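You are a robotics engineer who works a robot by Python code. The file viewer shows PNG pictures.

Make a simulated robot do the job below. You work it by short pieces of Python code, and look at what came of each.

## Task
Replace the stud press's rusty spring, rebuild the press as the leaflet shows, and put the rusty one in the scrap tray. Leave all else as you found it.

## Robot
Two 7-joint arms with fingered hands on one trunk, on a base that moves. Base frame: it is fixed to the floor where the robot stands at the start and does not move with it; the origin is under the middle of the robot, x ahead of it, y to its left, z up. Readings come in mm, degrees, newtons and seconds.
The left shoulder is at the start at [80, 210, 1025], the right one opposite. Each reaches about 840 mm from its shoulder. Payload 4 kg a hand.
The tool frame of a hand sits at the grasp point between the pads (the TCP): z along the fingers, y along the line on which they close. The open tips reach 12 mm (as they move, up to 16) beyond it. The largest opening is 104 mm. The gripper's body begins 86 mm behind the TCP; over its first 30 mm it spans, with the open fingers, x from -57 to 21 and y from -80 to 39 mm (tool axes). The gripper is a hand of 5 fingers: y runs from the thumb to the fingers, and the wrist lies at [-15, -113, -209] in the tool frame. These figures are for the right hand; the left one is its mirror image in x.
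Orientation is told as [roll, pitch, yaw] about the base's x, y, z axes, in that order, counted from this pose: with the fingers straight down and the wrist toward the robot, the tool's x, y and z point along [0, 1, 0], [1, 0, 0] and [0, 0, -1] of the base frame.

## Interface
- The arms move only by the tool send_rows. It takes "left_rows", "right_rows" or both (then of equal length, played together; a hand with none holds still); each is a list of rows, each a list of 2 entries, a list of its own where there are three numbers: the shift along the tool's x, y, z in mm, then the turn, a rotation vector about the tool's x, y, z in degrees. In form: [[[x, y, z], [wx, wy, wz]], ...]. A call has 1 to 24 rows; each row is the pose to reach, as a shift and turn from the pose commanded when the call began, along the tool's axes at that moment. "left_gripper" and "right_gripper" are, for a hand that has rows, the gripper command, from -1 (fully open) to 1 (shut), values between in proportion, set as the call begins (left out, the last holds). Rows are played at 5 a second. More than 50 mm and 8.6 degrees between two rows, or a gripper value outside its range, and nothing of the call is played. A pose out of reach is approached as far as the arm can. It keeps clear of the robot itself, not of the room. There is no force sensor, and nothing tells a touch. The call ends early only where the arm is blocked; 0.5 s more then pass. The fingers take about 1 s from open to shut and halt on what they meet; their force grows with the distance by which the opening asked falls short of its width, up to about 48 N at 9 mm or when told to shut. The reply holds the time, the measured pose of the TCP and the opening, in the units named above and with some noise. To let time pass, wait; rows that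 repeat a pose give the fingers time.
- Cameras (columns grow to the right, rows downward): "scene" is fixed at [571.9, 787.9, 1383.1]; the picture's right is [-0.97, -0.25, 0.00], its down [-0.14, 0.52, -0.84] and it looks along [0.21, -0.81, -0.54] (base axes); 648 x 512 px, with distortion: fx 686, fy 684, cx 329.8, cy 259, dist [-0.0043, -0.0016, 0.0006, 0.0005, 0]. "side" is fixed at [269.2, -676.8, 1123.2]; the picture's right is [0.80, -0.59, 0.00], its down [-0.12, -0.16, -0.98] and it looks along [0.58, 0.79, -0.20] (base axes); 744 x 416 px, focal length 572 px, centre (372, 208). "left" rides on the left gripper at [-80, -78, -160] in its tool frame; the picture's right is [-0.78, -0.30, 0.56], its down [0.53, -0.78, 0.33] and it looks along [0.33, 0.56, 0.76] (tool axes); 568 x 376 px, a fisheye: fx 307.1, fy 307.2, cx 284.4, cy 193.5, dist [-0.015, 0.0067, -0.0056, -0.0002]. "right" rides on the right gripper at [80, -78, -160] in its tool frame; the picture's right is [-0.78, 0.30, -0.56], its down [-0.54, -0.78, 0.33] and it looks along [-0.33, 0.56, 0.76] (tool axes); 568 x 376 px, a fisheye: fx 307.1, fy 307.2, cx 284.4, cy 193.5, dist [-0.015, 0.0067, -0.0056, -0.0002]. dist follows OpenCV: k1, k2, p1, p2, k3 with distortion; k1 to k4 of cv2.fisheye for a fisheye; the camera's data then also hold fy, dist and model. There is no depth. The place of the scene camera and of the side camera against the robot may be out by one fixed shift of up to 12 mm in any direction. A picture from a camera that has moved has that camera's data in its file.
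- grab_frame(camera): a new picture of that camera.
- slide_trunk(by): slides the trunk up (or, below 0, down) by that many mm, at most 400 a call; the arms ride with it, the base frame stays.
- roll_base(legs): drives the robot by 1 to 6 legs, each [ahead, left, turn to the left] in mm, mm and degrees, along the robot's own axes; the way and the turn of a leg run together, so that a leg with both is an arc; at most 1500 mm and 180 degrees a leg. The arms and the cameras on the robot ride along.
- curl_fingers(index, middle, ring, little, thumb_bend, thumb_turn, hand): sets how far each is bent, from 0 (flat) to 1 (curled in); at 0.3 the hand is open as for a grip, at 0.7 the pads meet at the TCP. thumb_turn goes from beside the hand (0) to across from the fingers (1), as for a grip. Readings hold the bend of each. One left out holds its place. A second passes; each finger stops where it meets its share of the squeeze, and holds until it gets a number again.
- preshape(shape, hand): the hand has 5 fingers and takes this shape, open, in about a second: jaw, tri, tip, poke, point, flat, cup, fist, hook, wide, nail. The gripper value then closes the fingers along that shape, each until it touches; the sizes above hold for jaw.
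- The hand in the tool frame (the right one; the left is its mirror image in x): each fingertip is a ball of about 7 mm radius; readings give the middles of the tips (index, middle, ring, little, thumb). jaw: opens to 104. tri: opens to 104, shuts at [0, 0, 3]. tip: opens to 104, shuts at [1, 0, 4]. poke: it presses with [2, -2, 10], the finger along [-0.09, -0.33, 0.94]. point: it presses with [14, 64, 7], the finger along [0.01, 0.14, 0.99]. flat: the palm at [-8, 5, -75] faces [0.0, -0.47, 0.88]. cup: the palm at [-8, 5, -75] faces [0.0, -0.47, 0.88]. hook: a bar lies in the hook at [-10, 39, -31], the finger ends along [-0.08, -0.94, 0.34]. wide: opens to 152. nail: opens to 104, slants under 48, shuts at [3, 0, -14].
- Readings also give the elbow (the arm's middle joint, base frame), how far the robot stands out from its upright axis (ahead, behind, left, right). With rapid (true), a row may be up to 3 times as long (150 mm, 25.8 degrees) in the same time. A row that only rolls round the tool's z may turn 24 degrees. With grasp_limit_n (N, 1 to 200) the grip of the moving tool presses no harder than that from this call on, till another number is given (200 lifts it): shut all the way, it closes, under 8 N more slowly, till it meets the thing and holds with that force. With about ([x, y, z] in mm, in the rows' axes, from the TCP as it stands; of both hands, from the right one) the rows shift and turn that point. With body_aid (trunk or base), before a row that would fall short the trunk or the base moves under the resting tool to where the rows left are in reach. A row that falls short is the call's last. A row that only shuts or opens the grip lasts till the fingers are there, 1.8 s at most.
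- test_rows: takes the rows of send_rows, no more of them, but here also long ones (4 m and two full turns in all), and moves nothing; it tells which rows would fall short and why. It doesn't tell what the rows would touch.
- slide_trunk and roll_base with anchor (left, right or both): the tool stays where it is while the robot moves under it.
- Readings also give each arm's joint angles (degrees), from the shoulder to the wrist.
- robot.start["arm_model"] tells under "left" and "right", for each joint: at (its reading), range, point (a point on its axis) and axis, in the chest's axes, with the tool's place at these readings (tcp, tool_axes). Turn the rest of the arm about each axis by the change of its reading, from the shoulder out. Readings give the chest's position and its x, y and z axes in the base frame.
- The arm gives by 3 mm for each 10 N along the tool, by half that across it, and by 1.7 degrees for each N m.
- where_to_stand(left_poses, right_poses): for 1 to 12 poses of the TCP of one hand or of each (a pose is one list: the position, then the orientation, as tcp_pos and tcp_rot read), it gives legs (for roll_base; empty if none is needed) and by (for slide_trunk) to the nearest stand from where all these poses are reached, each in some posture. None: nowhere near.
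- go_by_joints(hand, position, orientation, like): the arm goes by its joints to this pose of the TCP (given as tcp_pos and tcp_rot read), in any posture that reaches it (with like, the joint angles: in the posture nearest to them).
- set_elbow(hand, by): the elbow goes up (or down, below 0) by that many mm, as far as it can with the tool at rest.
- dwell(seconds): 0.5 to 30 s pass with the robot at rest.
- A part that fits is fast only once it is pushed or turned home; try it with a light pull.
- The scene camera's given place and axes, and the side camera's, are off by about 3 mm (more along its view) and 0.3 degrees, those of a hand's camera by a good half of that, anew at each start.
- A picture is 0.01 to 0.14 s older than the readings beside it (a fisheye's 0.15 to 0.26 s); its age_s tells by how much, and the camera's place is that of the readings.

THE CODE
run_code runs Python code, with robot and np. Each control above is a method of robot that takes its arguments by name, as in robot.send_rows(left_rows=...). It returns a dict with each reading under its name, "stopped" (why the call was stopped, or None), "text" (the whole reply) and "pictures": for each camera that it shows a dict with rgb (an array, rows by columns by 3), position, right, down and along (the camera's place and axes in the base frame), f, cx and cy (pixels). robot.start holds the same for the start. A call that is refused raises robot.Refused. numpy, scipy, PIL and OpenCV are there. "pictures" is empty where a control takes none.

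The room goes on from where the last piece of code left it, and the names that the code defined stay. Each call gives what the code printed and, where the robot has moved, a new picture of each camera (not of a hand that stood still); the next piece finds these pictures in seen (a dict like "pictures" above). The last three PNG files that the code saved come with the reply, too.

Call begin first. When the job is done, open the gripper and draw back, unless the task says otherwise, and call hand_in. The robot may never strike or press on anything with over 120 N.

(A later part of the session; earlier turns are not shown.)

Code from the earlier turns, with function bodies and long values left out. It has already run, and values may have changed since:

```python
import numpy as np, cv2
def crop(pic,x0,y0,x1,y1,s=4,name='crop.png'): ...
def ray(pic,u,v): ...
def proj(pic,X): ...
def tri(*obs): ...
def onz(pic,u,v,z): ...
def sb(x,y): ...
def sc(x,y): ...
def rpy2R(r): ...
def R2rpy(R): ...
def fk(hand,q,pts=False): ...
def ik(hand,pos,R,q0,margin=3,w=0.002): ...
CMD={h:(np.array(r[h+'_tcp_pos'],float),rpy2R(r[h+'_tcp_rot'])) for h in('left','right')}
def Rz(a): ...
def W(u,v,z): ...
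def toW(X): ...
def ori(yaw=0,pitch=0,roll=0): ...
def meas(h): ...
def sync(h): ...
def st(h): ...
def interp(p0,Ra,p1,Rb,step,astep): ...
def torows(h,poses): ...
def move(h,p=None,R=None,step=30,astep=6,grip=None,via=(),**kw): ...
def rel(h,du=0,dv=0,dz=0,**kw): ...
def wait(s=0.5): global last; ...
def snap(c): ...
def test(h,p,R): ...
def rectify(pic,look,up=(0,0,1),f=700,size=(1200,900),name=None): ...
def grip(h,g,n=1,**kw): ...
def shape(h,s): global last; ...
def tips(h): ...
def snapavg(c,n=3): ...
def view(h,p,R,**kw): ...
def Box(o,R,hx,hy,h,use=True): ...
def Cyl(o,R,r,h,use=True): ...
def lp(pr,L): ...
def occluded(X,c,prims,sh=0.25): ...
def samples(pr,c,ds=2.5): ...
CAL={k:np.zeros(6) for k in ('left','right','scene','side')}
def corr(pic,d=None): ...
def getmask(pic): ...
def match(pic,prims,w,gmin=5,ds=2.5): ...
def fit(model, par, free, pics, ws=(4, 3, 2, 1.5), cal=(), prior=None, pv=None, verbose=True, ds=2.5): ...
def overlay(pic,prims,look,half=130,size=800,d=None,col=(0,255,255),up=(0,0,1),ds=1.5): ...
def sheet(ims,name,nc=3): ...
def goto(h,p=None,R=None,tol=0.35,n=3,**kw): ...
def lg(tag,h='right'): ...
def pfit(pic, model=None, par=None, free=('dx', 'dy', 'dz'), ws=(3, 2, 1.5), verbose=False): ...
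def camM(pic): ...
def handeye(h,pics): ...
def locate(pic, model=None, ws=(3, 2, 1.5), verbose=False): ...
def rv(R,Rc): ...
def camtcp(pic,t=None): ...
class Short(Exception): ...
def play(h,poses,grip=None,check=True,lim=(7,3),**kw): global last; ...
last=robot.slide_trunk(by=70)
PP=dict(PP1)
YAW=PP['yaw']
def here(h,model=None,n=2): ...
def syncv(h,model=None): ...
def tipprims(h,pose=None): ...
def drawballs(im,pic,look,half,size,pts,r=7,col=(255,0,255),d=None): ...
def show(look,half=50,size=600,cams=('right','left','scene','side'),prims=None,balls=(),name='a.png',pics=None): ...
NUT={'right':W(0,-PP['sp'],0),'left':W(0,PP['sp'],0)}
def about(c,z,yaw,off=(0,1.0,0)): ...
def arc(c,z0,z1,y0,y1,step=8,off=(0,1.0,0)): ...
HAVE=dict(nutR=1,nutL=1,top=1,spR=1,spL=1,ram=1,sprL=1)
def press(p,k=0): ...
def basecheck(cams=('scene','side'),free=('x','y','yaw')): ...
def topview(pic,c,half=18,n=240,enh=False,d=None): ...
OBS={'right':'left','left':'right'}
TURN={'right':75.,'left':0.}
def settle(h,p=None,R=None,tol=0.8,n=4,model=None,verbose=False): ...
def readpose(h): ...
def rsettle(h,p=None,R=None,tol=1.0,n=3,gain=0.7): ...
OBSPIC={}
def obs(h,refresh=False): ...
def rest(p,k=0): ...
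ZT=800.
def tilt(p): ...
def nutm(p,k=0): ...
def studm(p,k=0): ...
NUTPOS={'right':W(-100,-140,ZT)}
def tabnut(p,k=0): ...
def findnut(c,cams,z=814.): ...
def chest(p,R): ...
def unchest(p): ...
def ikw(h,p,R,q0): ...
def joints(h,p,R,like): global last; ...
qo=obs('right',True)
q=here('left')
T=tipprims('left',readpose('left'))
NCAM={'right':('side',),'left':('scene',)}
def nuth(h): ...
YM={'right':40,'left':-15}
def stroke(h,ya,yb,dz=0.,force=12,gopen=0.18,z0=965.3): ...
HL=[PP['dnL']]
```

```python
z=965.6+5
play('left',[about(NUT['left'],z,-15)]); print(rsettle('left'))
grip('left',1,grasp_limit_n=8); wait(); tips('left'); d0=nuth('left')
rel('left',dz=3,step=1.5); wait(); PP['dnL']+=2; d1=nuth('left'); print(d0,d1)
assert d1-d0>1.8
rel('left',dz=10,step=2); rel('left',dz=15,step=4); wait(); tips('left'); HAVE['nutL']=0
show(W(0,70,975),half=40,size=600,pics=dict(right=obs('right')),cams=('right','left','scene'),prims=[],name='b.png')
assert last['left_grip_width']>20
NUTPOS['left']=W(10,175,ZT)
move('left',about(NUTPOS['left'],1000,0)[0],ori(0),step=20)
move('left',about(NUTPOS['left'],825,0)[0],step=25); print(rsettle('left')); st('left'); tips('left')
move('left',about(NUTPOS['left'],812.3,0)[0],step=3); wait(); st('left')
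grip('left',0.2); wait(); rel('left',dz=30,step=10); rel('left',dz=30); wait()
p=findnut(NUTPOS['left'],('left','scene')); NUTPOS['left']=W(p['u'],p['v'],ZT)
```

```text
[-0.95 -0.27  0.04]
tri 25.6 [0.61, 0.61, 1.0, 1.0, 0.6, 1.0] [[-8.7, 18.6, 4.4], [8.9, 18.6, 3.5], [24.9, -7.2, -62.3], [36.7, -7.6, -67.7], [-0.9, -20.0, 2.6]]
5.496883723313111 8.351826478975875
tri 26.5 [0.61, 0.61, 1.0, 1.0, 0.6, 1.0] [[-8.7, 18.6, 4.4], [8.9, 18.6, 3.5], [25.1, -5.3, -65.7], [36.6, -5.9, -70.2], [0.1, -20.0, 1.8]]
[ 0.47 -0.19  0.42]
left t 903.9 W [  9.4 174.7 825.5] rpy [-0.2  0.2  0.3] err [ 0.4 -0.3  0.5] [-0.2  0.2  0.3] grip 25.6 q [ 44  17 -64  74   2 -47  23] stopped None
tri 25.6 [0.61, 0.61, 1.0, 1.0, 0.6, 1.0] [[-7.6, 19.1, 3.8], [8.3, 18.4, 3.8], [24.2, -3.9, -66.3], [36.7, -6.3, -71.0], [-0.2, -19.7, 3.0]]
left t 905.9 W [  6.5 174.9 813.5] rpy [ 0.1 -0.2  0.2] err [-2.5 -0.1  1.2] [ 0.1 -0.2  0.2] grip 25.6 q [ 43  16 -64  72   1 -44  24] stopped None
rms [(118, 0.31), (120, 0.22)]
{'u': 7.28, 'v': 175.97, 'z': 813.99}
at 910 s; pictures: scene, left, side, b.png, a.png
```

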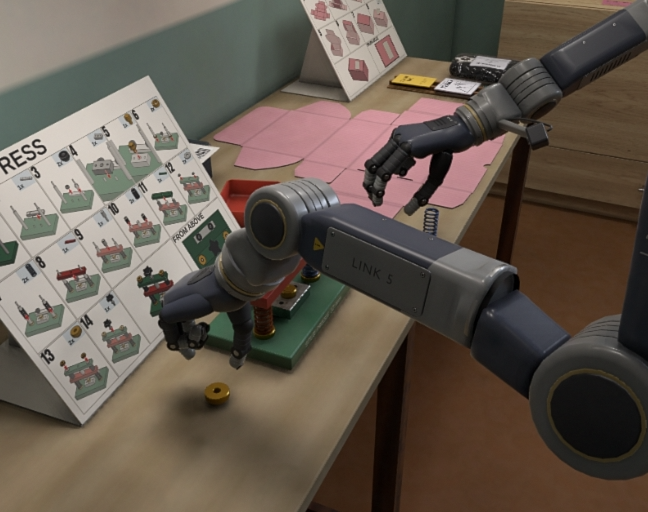

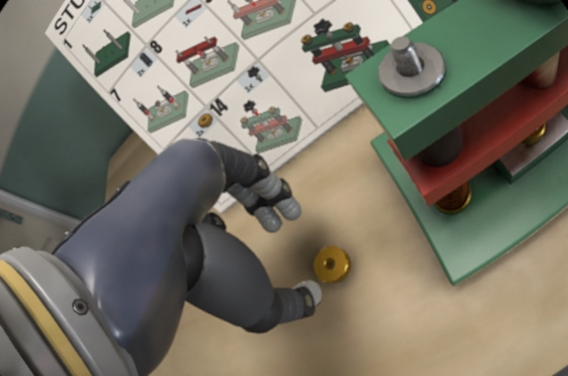

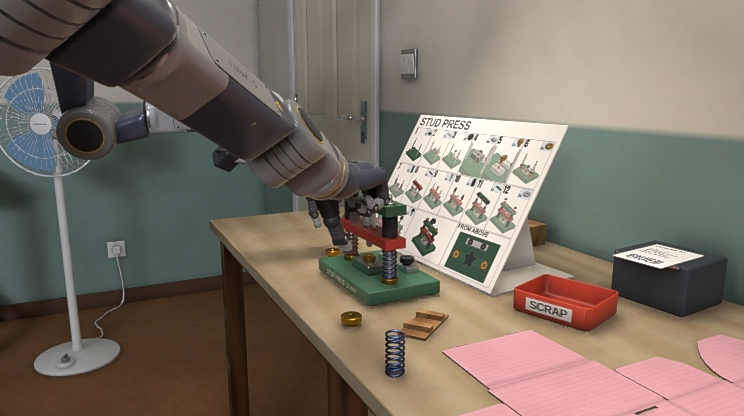

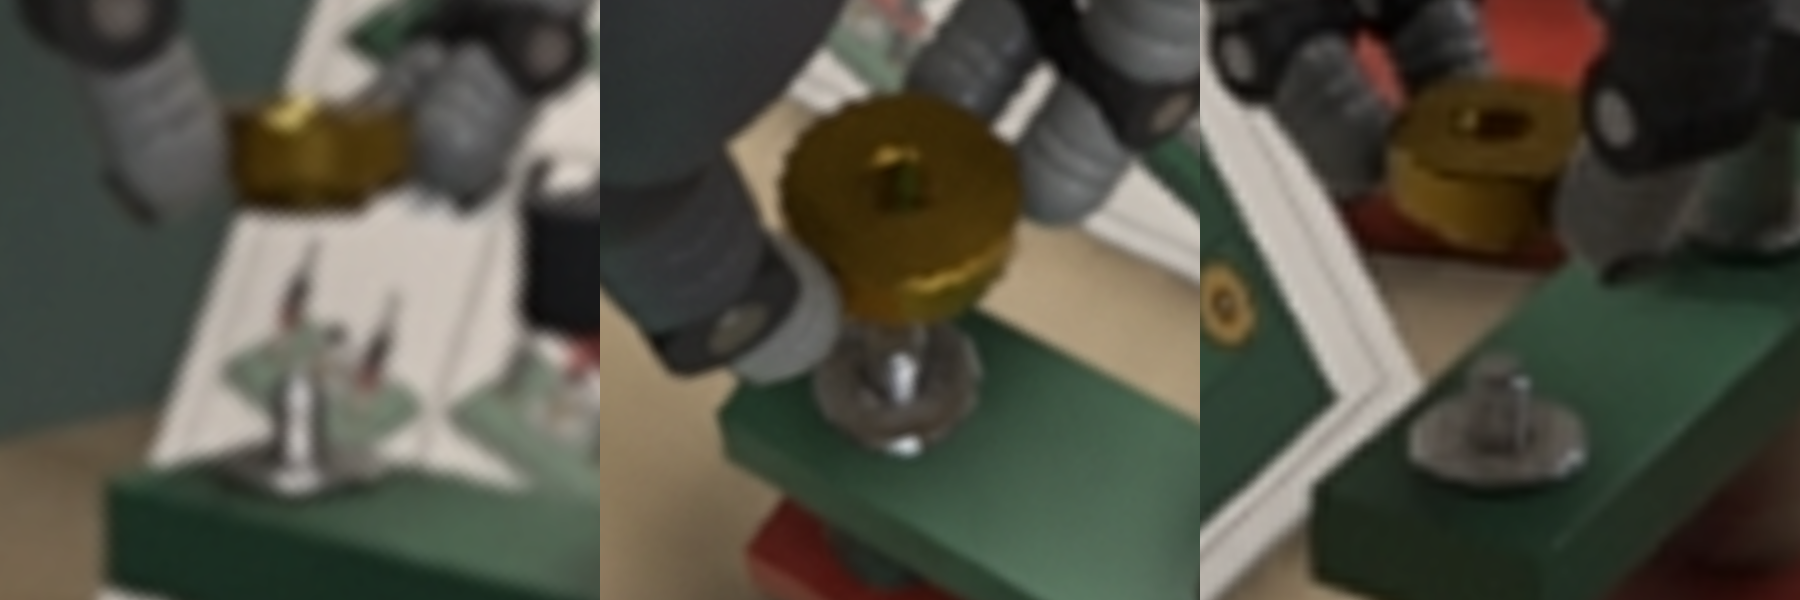

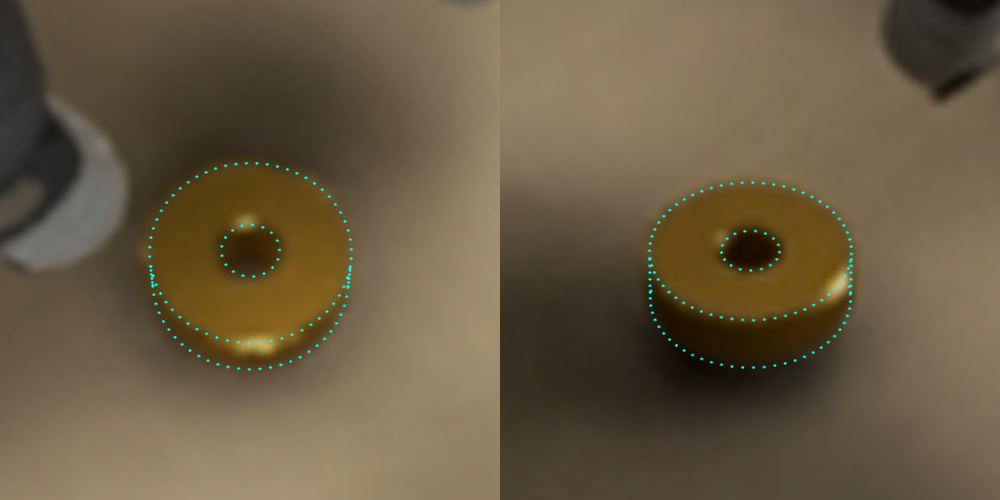

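```python
q=snapavg('left',4); locate(q,verbose=True)
sheet([overlay(q,[],W(0,70,956),half=20,size=900,d=q['d'])],'a.png')
def washm(p,k=0):
    R=Rz(YAW); z=PP['zt']
    return [Cyl(W(p['wu'],p['wv'],z),R,p['rw'],p['hw']),('h',W(p['wu'],p['wv'],z+p['hw']-1),R,np.array([p['ri'],p['ri'],1.]),True),Cyl(W(p['su'],p['sv'],z+p['hw']),R,p['rs'],p['hs'])]
q2=corr(q,q['d']-CAL['left'])
WP=dict(wu=0.,wv=70.5,su=0.,sv=70.2,rw=12.,hw=2.5,ri=5.5,rs=4.,hs=11.)
WP1,_,_=fit(washm,WP,list(WP),[q2,obs('right'),snapavg('scene',3)],ws=(5,3,2,1.5),ds=1,prior=dict(rw=1,hw=1,ri=1,rs=1,hs=1))
sheet([overlay(q2,washm(WP1),W(0,70,956),half=20,size=900,ds=1)],'b.png')
```

```text
rms [(242, 0.29)]
{}
[[ 1.41  0.28  0.76  0.31  0.02 -0.05]]
rms [(166, 0.21), (170, 0.39), (50, 0.67)]
{'wu': 0.04, 'wv': 70.22, 'su': -1.17, 'sv': 71.02, 'rw': 11.27, 'hw': 3.15, 'ri': 4.87, 'rs': 3.51, 'hs': 11.57}
at 910 s; pictures: a.png, b.png
```

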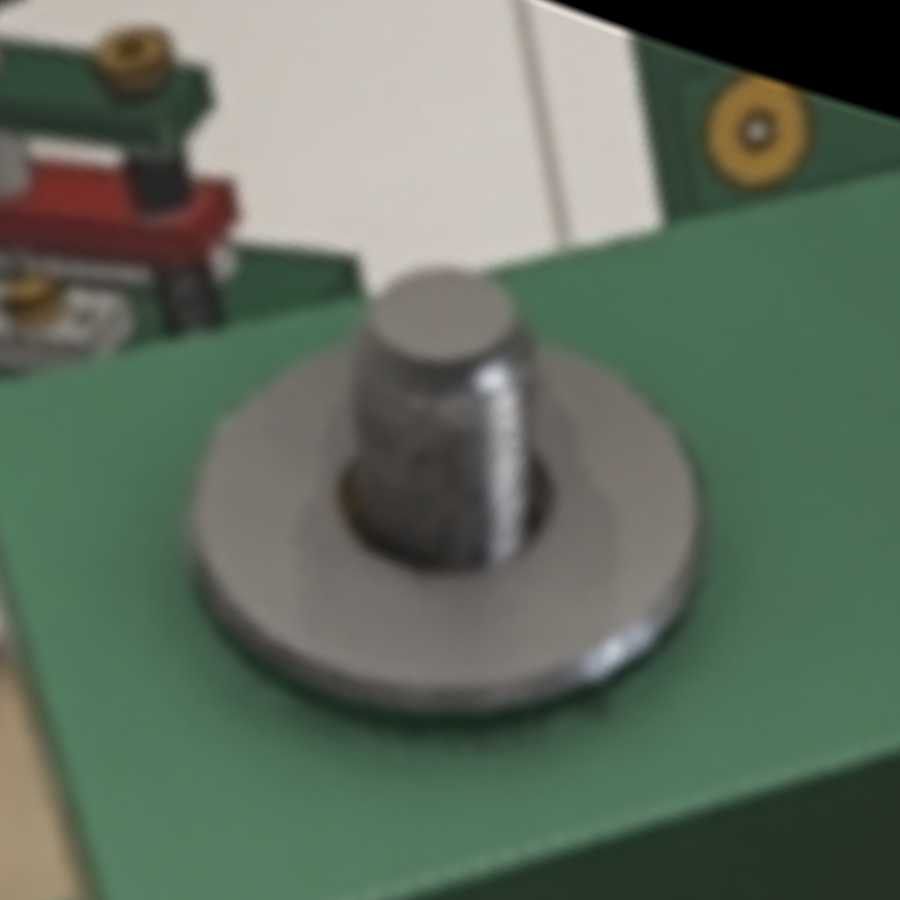

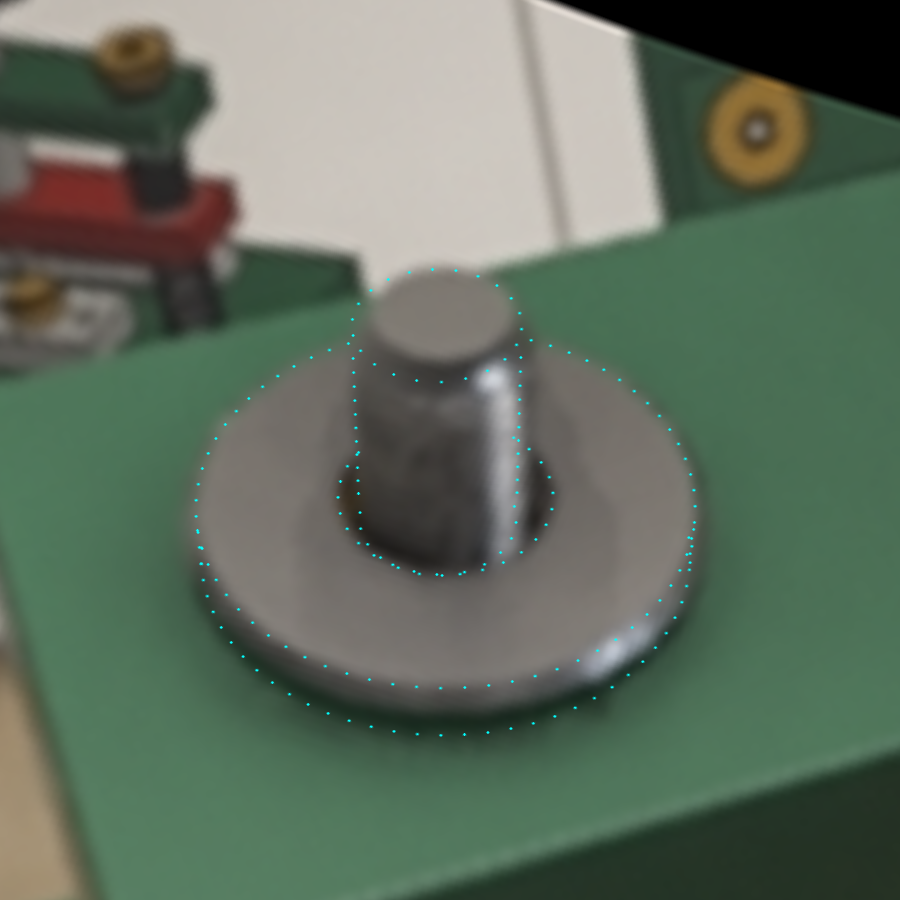

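```python
move('left',W(0,180,1010),step=25)
shape('left','nail'); grip('left',0.36); wait(); tips('left')
NOFF={'left':(-1.5,0,0),'right':(1.5,0,0)}
move('left',*about(W(0,70.2,0),985,-10,NOFF['left']),step=20); print(rsettle('left'))
move('left',*about(W(0,70.2,0),952,-10,NOFF['left']),step=6); print(rsettle('left')); st('left'); tips('left')
T=tipprims('left',readpose('left'))
show(W(0,70,960),half=40,size=600,balls=[T[0],T[4]],pics=dict(right=obs('right')),cams=('right','left','scene'),prims=[])
```

```text
nail 34.1 [0.69, 0.93, 0.95, 0.96, 0.5, 1.0] [[-2.0, 24.9, -13.9], [9.3, -4.2, -47.2], [25.0, -7.0, -55.5], [36.2, -8.2, -60.6], [-2.1, -26.0, -14.9]]
[ 0.1  -0.28 -0.53]
[ 0.1  -0.74  0.13]
left t 920.9 W [  0.6  71.1 953.6] rpy [  0.1  -0.3 -10.2] err [ 0.4 -0.6  1.6] [ 0.  -0.3 -0.2] grip 34.1 q [ 29  27 -64  92   7 -70  29] stopped None
nail 34.1 [0.69, 0.93, 0.95, 0.96, 0.5, 1.0] [[-2.0, 24.9, -13.9], [9.3, -4.2, -47.2], [25.0, -7.0, -55.5], [36.2, -8.2, -60.6], [-1.5, -24.1, -15.1]]
at 921 s; pictures: scene, left, side, a.png
```

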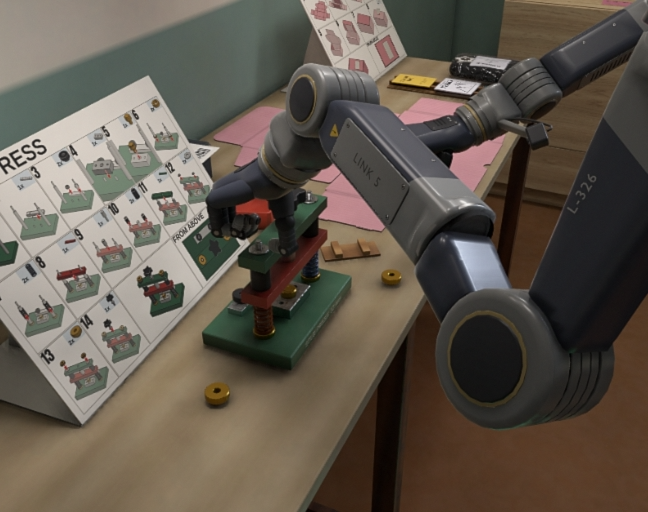

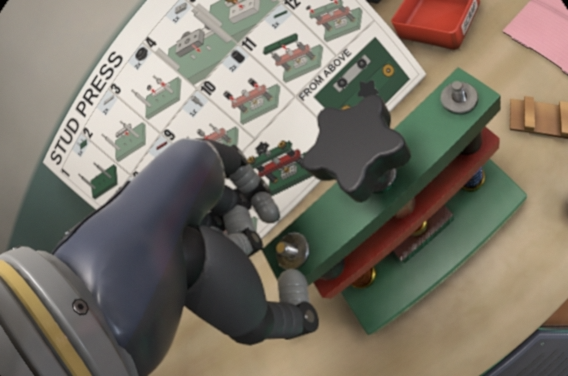

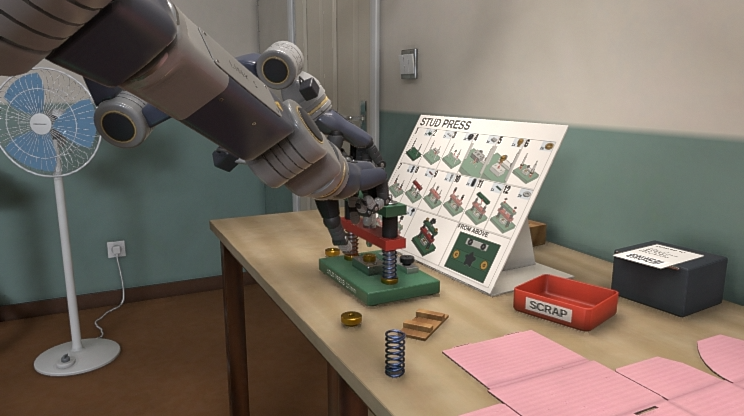

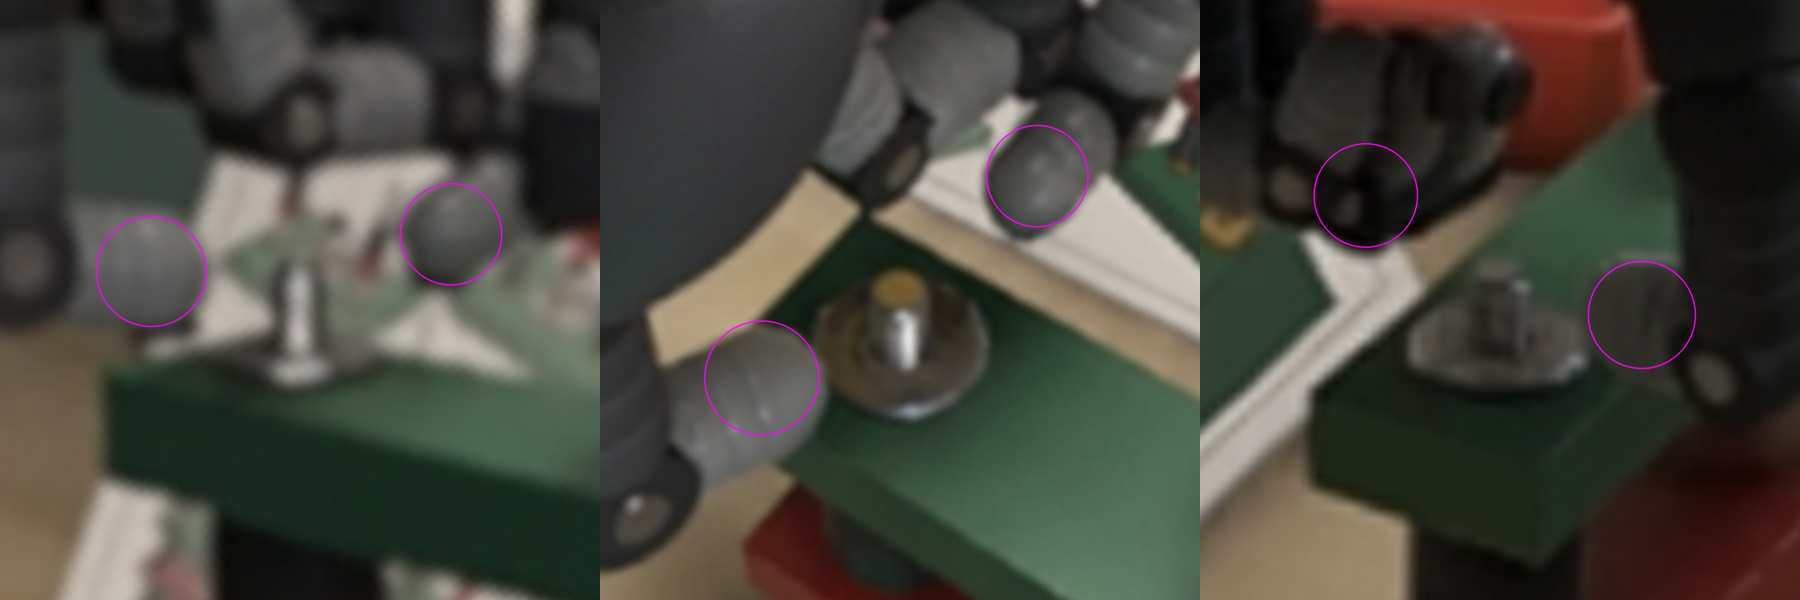

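```python
grip('left',0.43); wait(); tips('left')
move('left',*about(W(0,70.2,0),946,-10,NOFF['left']),step=3); print(rsettle('left')); st('left')
move('left',*about(W(0,70.2,0),943.5,-10,NOFF['left']),step=1.5); wait(); st('left'); tips('left')
show(W(0,70,958),half=30,size=600,pics=dict(right=obs('right')),cams=('right','left','scene'),prims=[],name='a.png')
grip('left',1,grasp_limit_n=5); wait(); tips('left')
show(W(0,70,958),half=30,size=600,pics=dict(right=obs('right')),cams=('right','left','scene'),prims=[],name='b.png')
rel('left',dz=6,step=2); wait(); tips('left'); st('left')
show(W(0,70,958),half=30,size=600,pics=dict(right=obs('right')),cams=('right','left','scene'),prims=[],name='c.png')
```

```text
nail 29.7 [0.71, 0.93, 0.95, 0.96, 0.5, 1.0] [[-1.4, 21.6, -14.0], [9.3, -4.2, -47.2], [25.1, -7.0, -55.4], [36.9, -7.3, -60.6], [-1.8, -23.0, -15.5]]
[0.19 0.52 0.23]
left t 924.4 W [ -0.4  72.5 946.1] rpy [  0.    0.1 -10.1] err [-0.7  0.9  0.1] [ 0.   0.1 -0.1] grip 29.7 q [ 29  26 -64  91   7 -69  28] stopped None
left t 925.5 W [ -1.5  70.7 944.5] rpy [ -0.1   0.1 -10.1] err [-1.8 -0.9  1. ] [-0.1  0.1 -0.1] grip 29.9 q [ 29  26 -64  91   7 -69  28] stopped None
nail 29.9 [0.71, 0.93, 0.95, 0.96, 0.5, 1.0] [[-1.4, 21.6, -14.0], [9.3, -4.2, -47.2], [25.1, -7.0, -55.4], [36.9, -7.3, -60.6], [-1.8, -23.0, -15.5]]
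nail 18.4 [0.72, 0.99, 1.0, 1.0, 0.5, 1.0] [[-2.4, 15.7, -12.7], [8.7, -3.8, -55.9], [25.1, -6.3, -62.7], [35.9, -6.1, -68.6], [-1.9, -18.4, -15.5]]
nail 18.0 [0.72, 0.99, 1.0, 1.0, 0.5, 1.0] [[-2.4, 15.7, -12.7], [7.9, -2.8, -56.7], [24.3, -6.4, -64.3], [36.7, -5.5, -69.1], [-1.9, -18.4, -15.5]]
left t 928.8 W [ -0.5  70.8 949.8] rpy [ -0.1   0.1 -10.1] err [-0.8 -0.9  0.3] [-0.1  0.1 -0.1] grip 18.0 q [ 28  27 -63  91   7 -70  28] stopped None
at 929 s; pictures: scene, left, side, a.png, b.png, c.png
```

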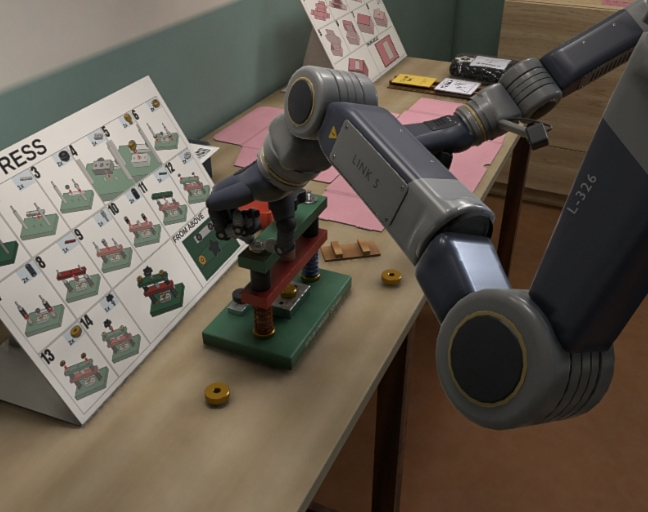

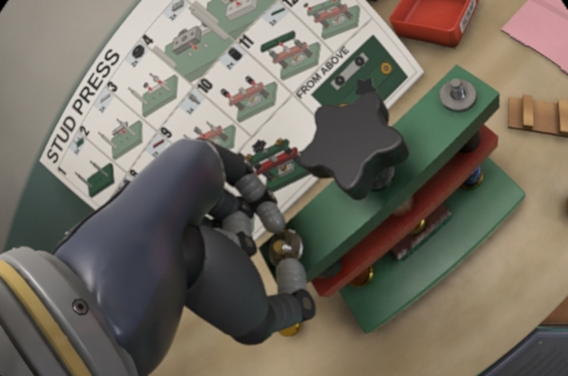

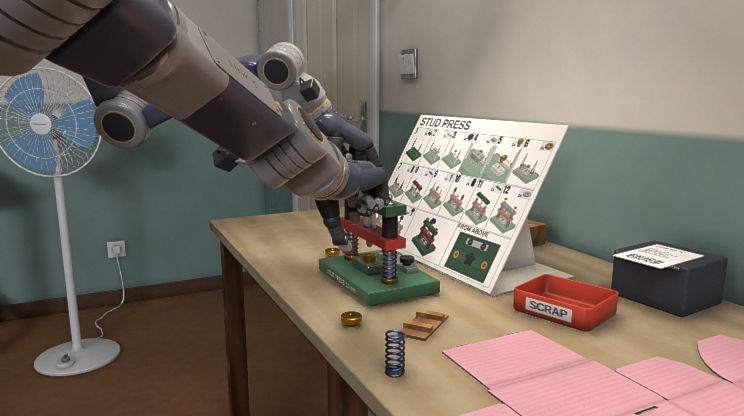

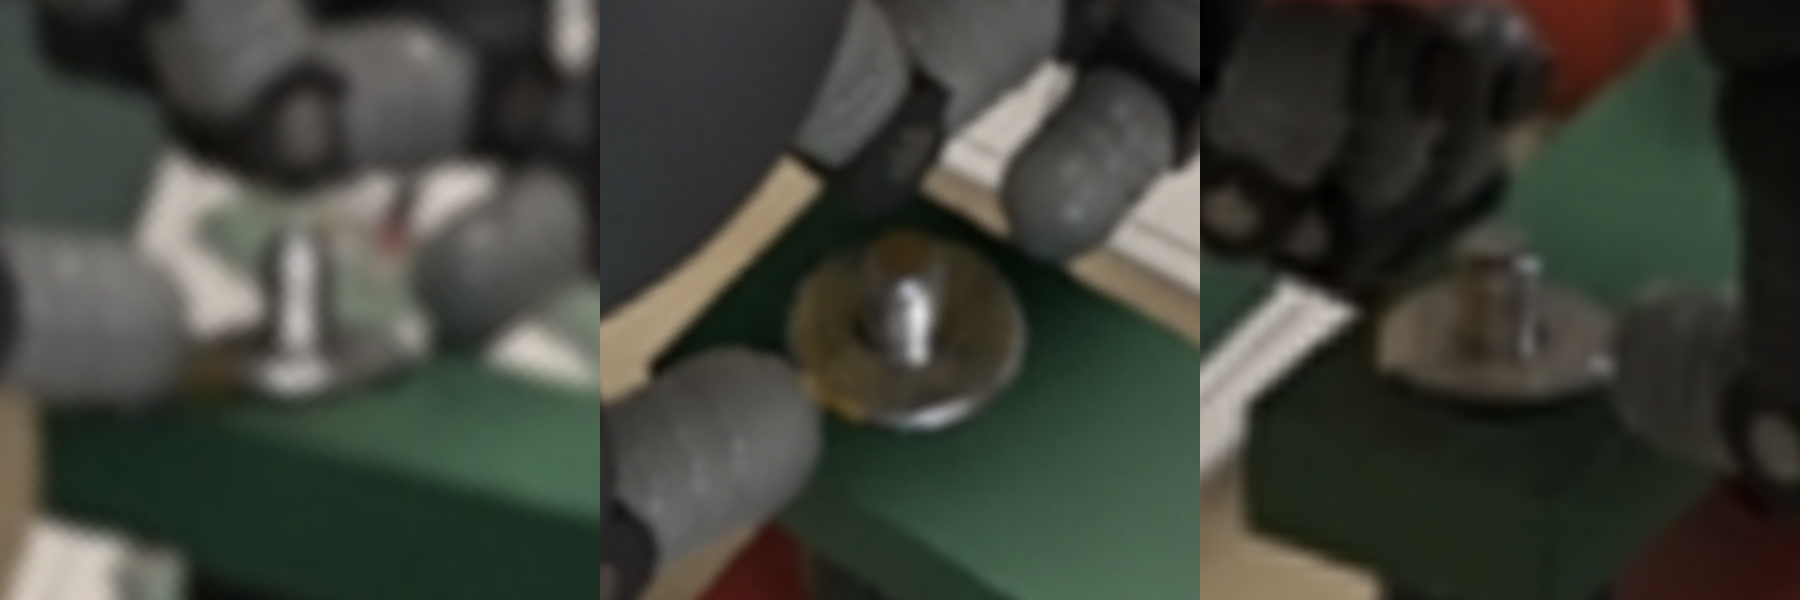

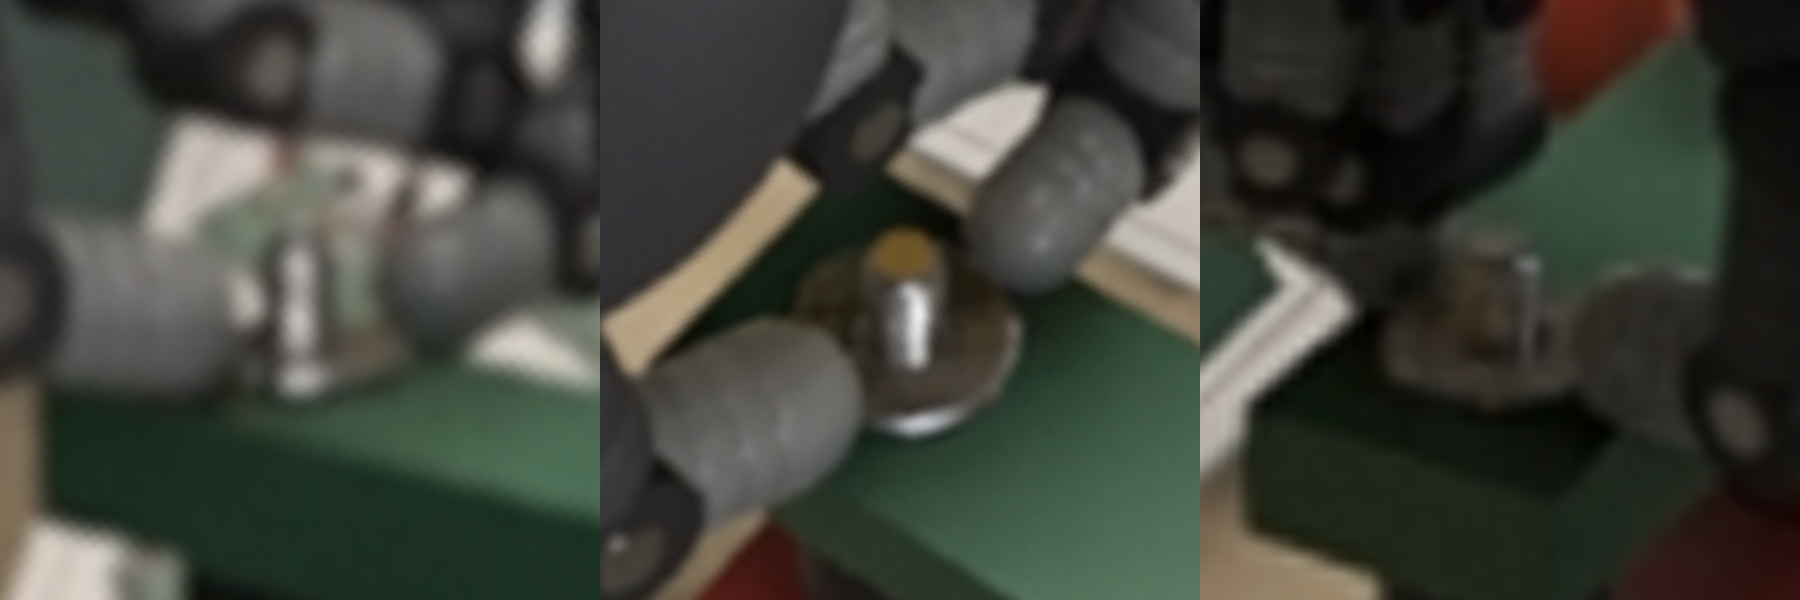

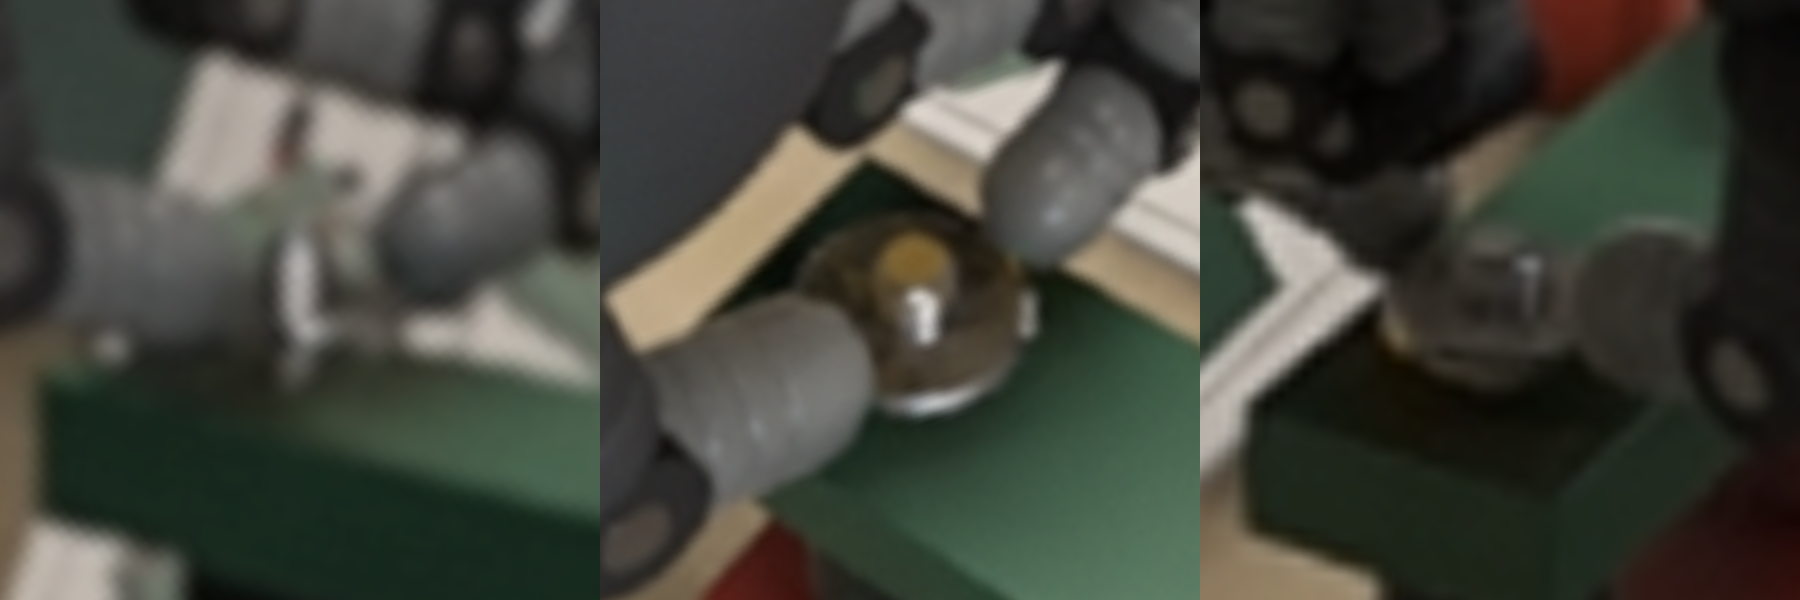

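```python
rel('left',dz=14,step=3); wait(1.5); tips('left'); st('left')
show(W(0,70,966),half=30,size=600,pics=dict(right=obs('right')),cams=('right','left','scene'),prims=[],name='c.png')
```

```text
nail 18.0 [0.72, 0.99, 1.0, 1.0, 0.5, 1.0] [[-3.2, 16.8, -13.8], [7.9, -2.8, -56.7], [25.4, -4.8, -63.5], [36.7, -5.5, -69.1], [-1.3, -17.1, -14.2]]
left t 931.6 W [ -0.3  71.7 963.7] rpy [ -0.1   0.1 -10.1] err [-0.5 -0.   0.2] [-0.1  0.1 -0.1] grip 18.0 q [ 28  28 -62  93   8 -72  28] stopped None
at 932 s; pictures: scene, left, side, c.png
```

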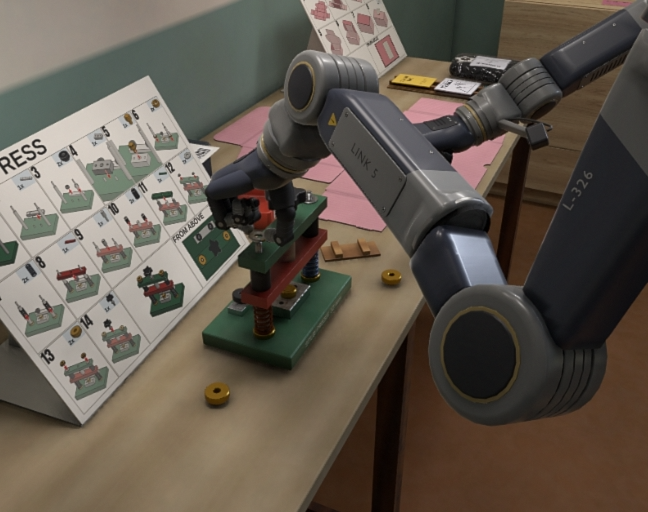

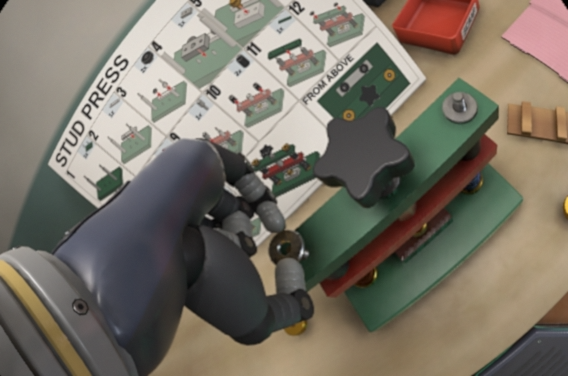

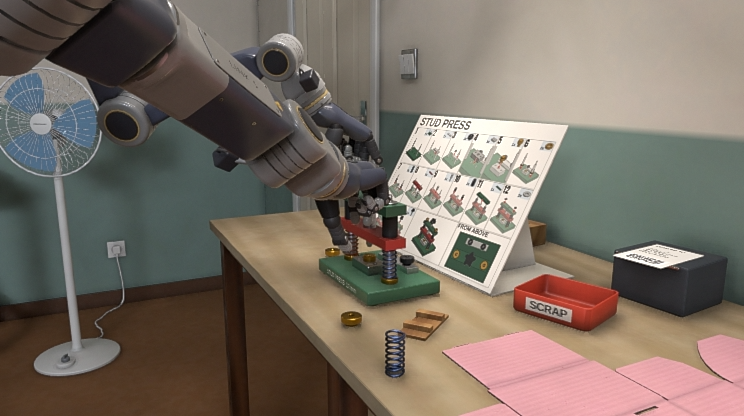

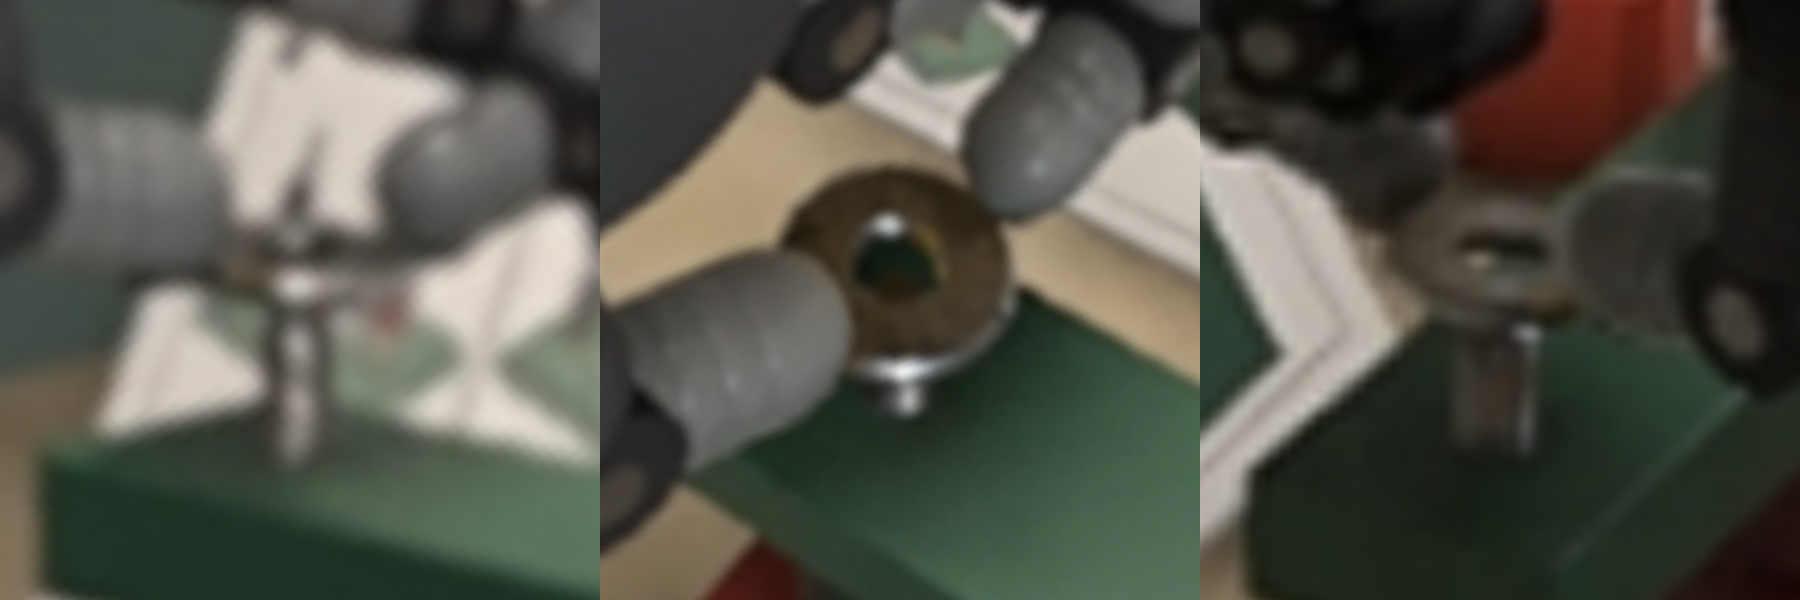

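```python
WASHPOS={'left':W(0,250,ZT)}
rel('left',dz=8,step=4)
move('left',*about(WASHPOS['left'],972,0,NOFF['left']),step=15)
move('left',*about(WASHPOS['left'],805,0,NOFF['left']),step=15); print(rsettle('left')); tips('left')
move('left',*about(WASHPOS['left'],794.3,0,NOFF['left']),step=2.5); wait(); st('left'); tips('left')
show(W(0,250,806),half=30,size=600,cams=('left','scene'),prims=[],name='b.png')
grip('left',0.36); wait(); rel('left',dz=10,step=4); rel('left',dz=40,step=15); wait()
def tabwash(p,k=0):
    R=Rz(YAW)
    return [Cyl(W(p['u'],p['v'],p['z']-2.5),R,11.7,2.5),('h',W(p['u'],p['v'],p['z']-1),R,np.array([5,5,1.]),True)]
def findwash(c,cams,z=802.5,name='a.png'):
    pics=[snapavg(k,2) for k in cams]; w=toW(c)
    for q in pics: q['polys']=[]
    p,_,_=fit(tabwash,dict(u=w[0],v=w[1],z=z),['u','v','z'],pics,ws=(4,2.5,1.5),ds=1.5,prior=dict(z=0.3))
    sheet([overlay(q,tabwash(p),W(p['u'],p['v'],z),half=30,size=500) for q in pics],name); return p
p=findwash(WASHPOS['left'],('left','scene')); WASHPOS['left']=W(p['u'],p['v'],ZT)
```

```text
[-1.    0.41  0.59]
nail 18.0 [0.72, 0.99, 1.0, 1.0, 0.5, 1.0] [[-3.2, 16.8, -13.8], [7.9, -2.8, -56.7], [25.4, -4.8, -63.5], [36.7, -5.5, -69.1], [-1.3, -17.1, -14.2]]
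left t 942.7 W [ -1.6 252.  794.9] rpy [ 0.1 -0.3  0.1] err [-1.6  0.5  0.6] [ 0.1 -0.3  0.1] grip 18.0 q [ 56  15 -62  69  12 -39   2] stopped None
nail 18.0 [0.72, 0.99, 1.0, 1.0, 0.5, 1.0] [[-3.2, 16.4, -13.0], [7.9, -2.8, -56.7], [25.4, -4.8, -63.5], [36.7, -5.5, -69.1], [-1.3, -17.1, -14.2]]
rms [(79, 0.42), (94, 0.3)]
{'u': -2.58, 'v': 250.39, 'z': 802.22}
at 947 s; pictures: scene, left, side, b.png, a.png
```

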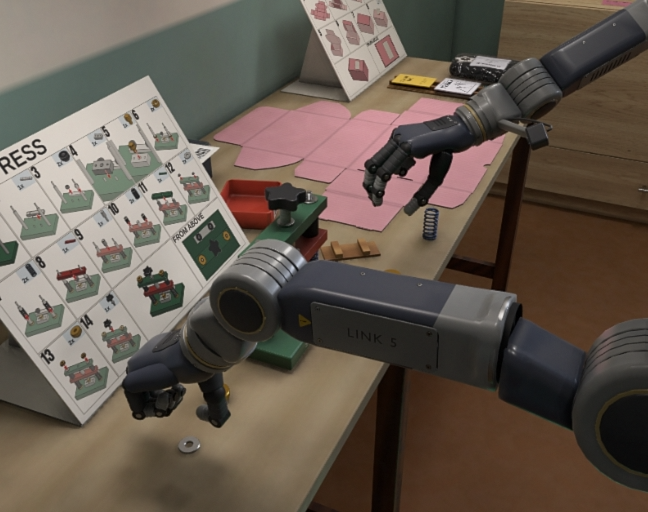

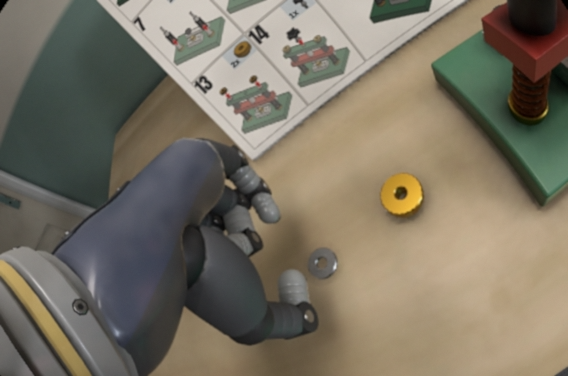

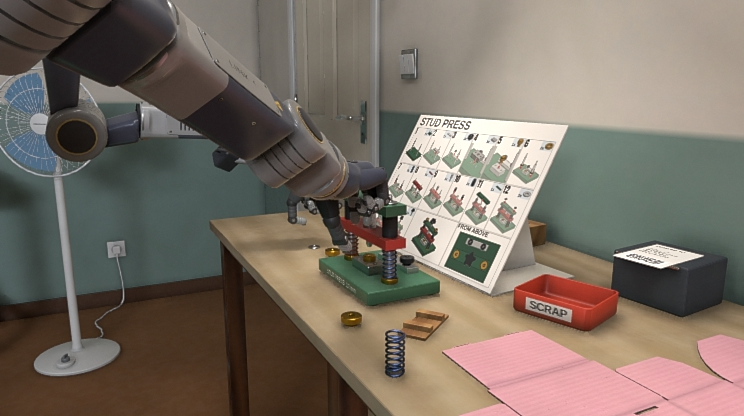

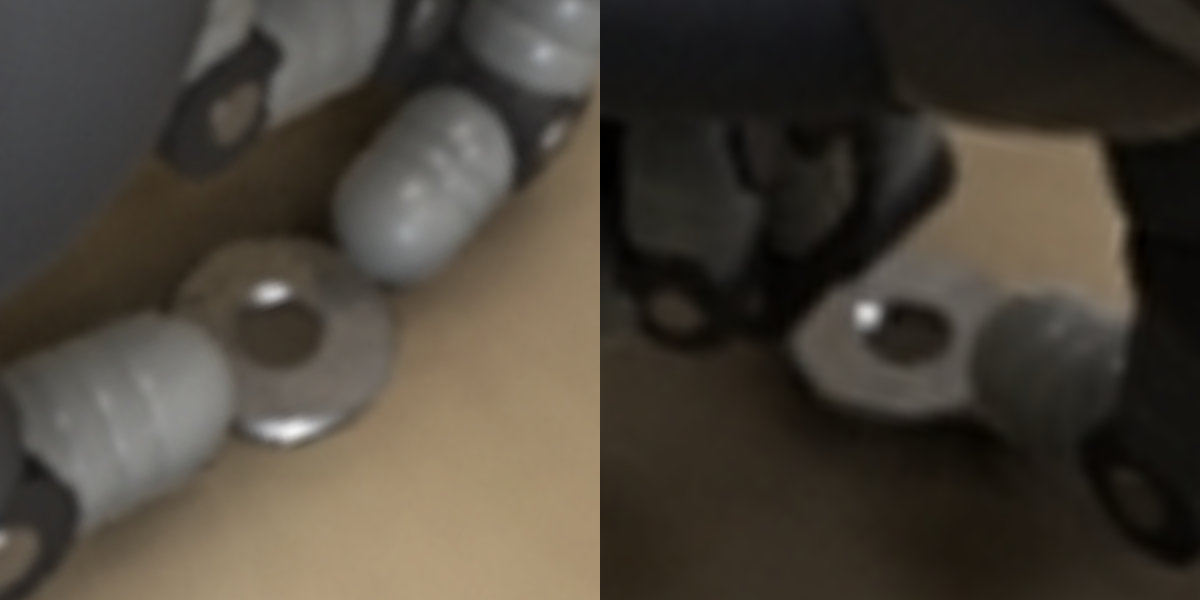

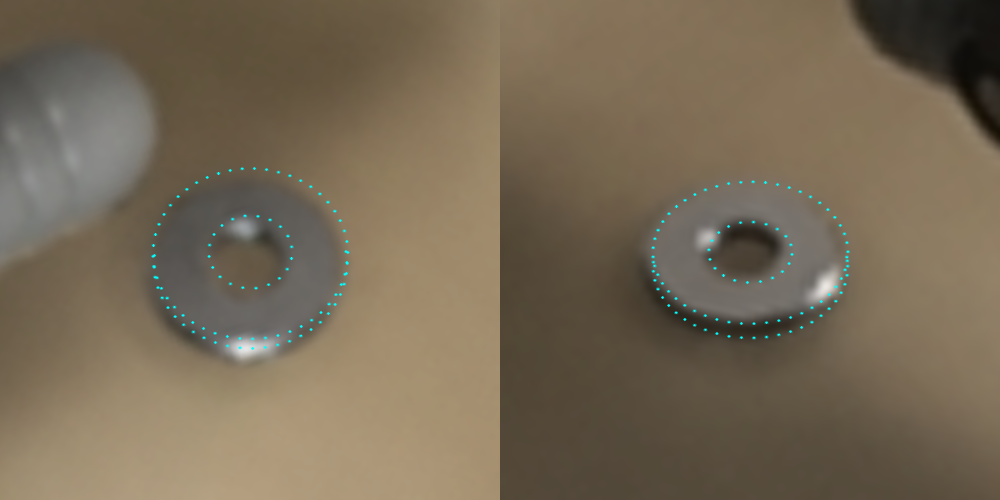

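```python
move('left',W(-60,250,950),ori(-15,-10))
move('right',W(-80,-170,1000),ori(15,-10)); st('right')
shape('right','nail'); grip('right',0.43)
move('left',W(-95,140,935),ori(-40,-27)); st('left'); print(toW(last['left_elbow']))
move('right',*about(W(0.6,-70.6,0),990,10,NOFF['right']),step=20); print(rsettle('right')); st('right')
move('right',*about(W(0.6,-70.6,0),947,10,NOFF['right']),step=6); print(rsettle('right')); st('right'); tips('right')
qo=obs('left',True); print(OBSPIC['left']['d']-CAL['left'])
T=tipprims('right',readpose('right'))
show(W(0,-70,958),half=30,size=600,balls=[T[0],T[4]],pics=dict(left=qo),cams=('right','left','side'),prims=[])
```

```text
right t 950.3 W [ -79.4 -170.3 1001.2] rpy [ 0.1 -9.9 15. ] err [ 0.6 -0.3  1.2] [ 0.1  0.1 -0. ] grip 42.3 q [  78   58 -117  119   16  -50   50] stopped None
left t 955.5 W [-97.6 139.6 936. ] rpy [  0.6 -27.  -40.2] err [-2.6 -0.4  1. ] [ 0.4 -0.3  0. ] grip 33.3 q [ 76 -21 -41 102  50 -76 -88] stopped None
[-477.3    96.04 1073.3 ]
[ 0.17  0.82 -0.44]
right t 960.2 W [  1.1 -71.6 989.1] rpy [-0.1  0.1 10.3] err [ 0.2  0.4 -0.9] [-0.1  0.1  0.3] grip 29.9 q [ 37  56 -92  96  26 -68  54] stopped None
[ 0.59 -1.25 -0.59]
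right t 964.8 W [  2.3 -72.9 946.2] rpy [-0.1 -0.1 10.2] err [ 1.4 -0.9 -0.8] [-0.1 -0.1  0.2] grip 29.9 q [ 38  51 -96  92  21 -63  55] stopped None
nail 29.9 [0.7, 0.93, 0.95, 0.96, 0.5, 1.0] [[2.0, 22.3, -14.3], [-9.4, -3.8, -47.8], [-24.5, -8.5, -54.9], [-36.0, -7.7, -62.2], [1.3, -21.8, -15.4]]
[-0.38 -0.32 -1.25  0.12 -0.17  0.14]
at 965 s; pictures: scene, right, left, side, a.png
```

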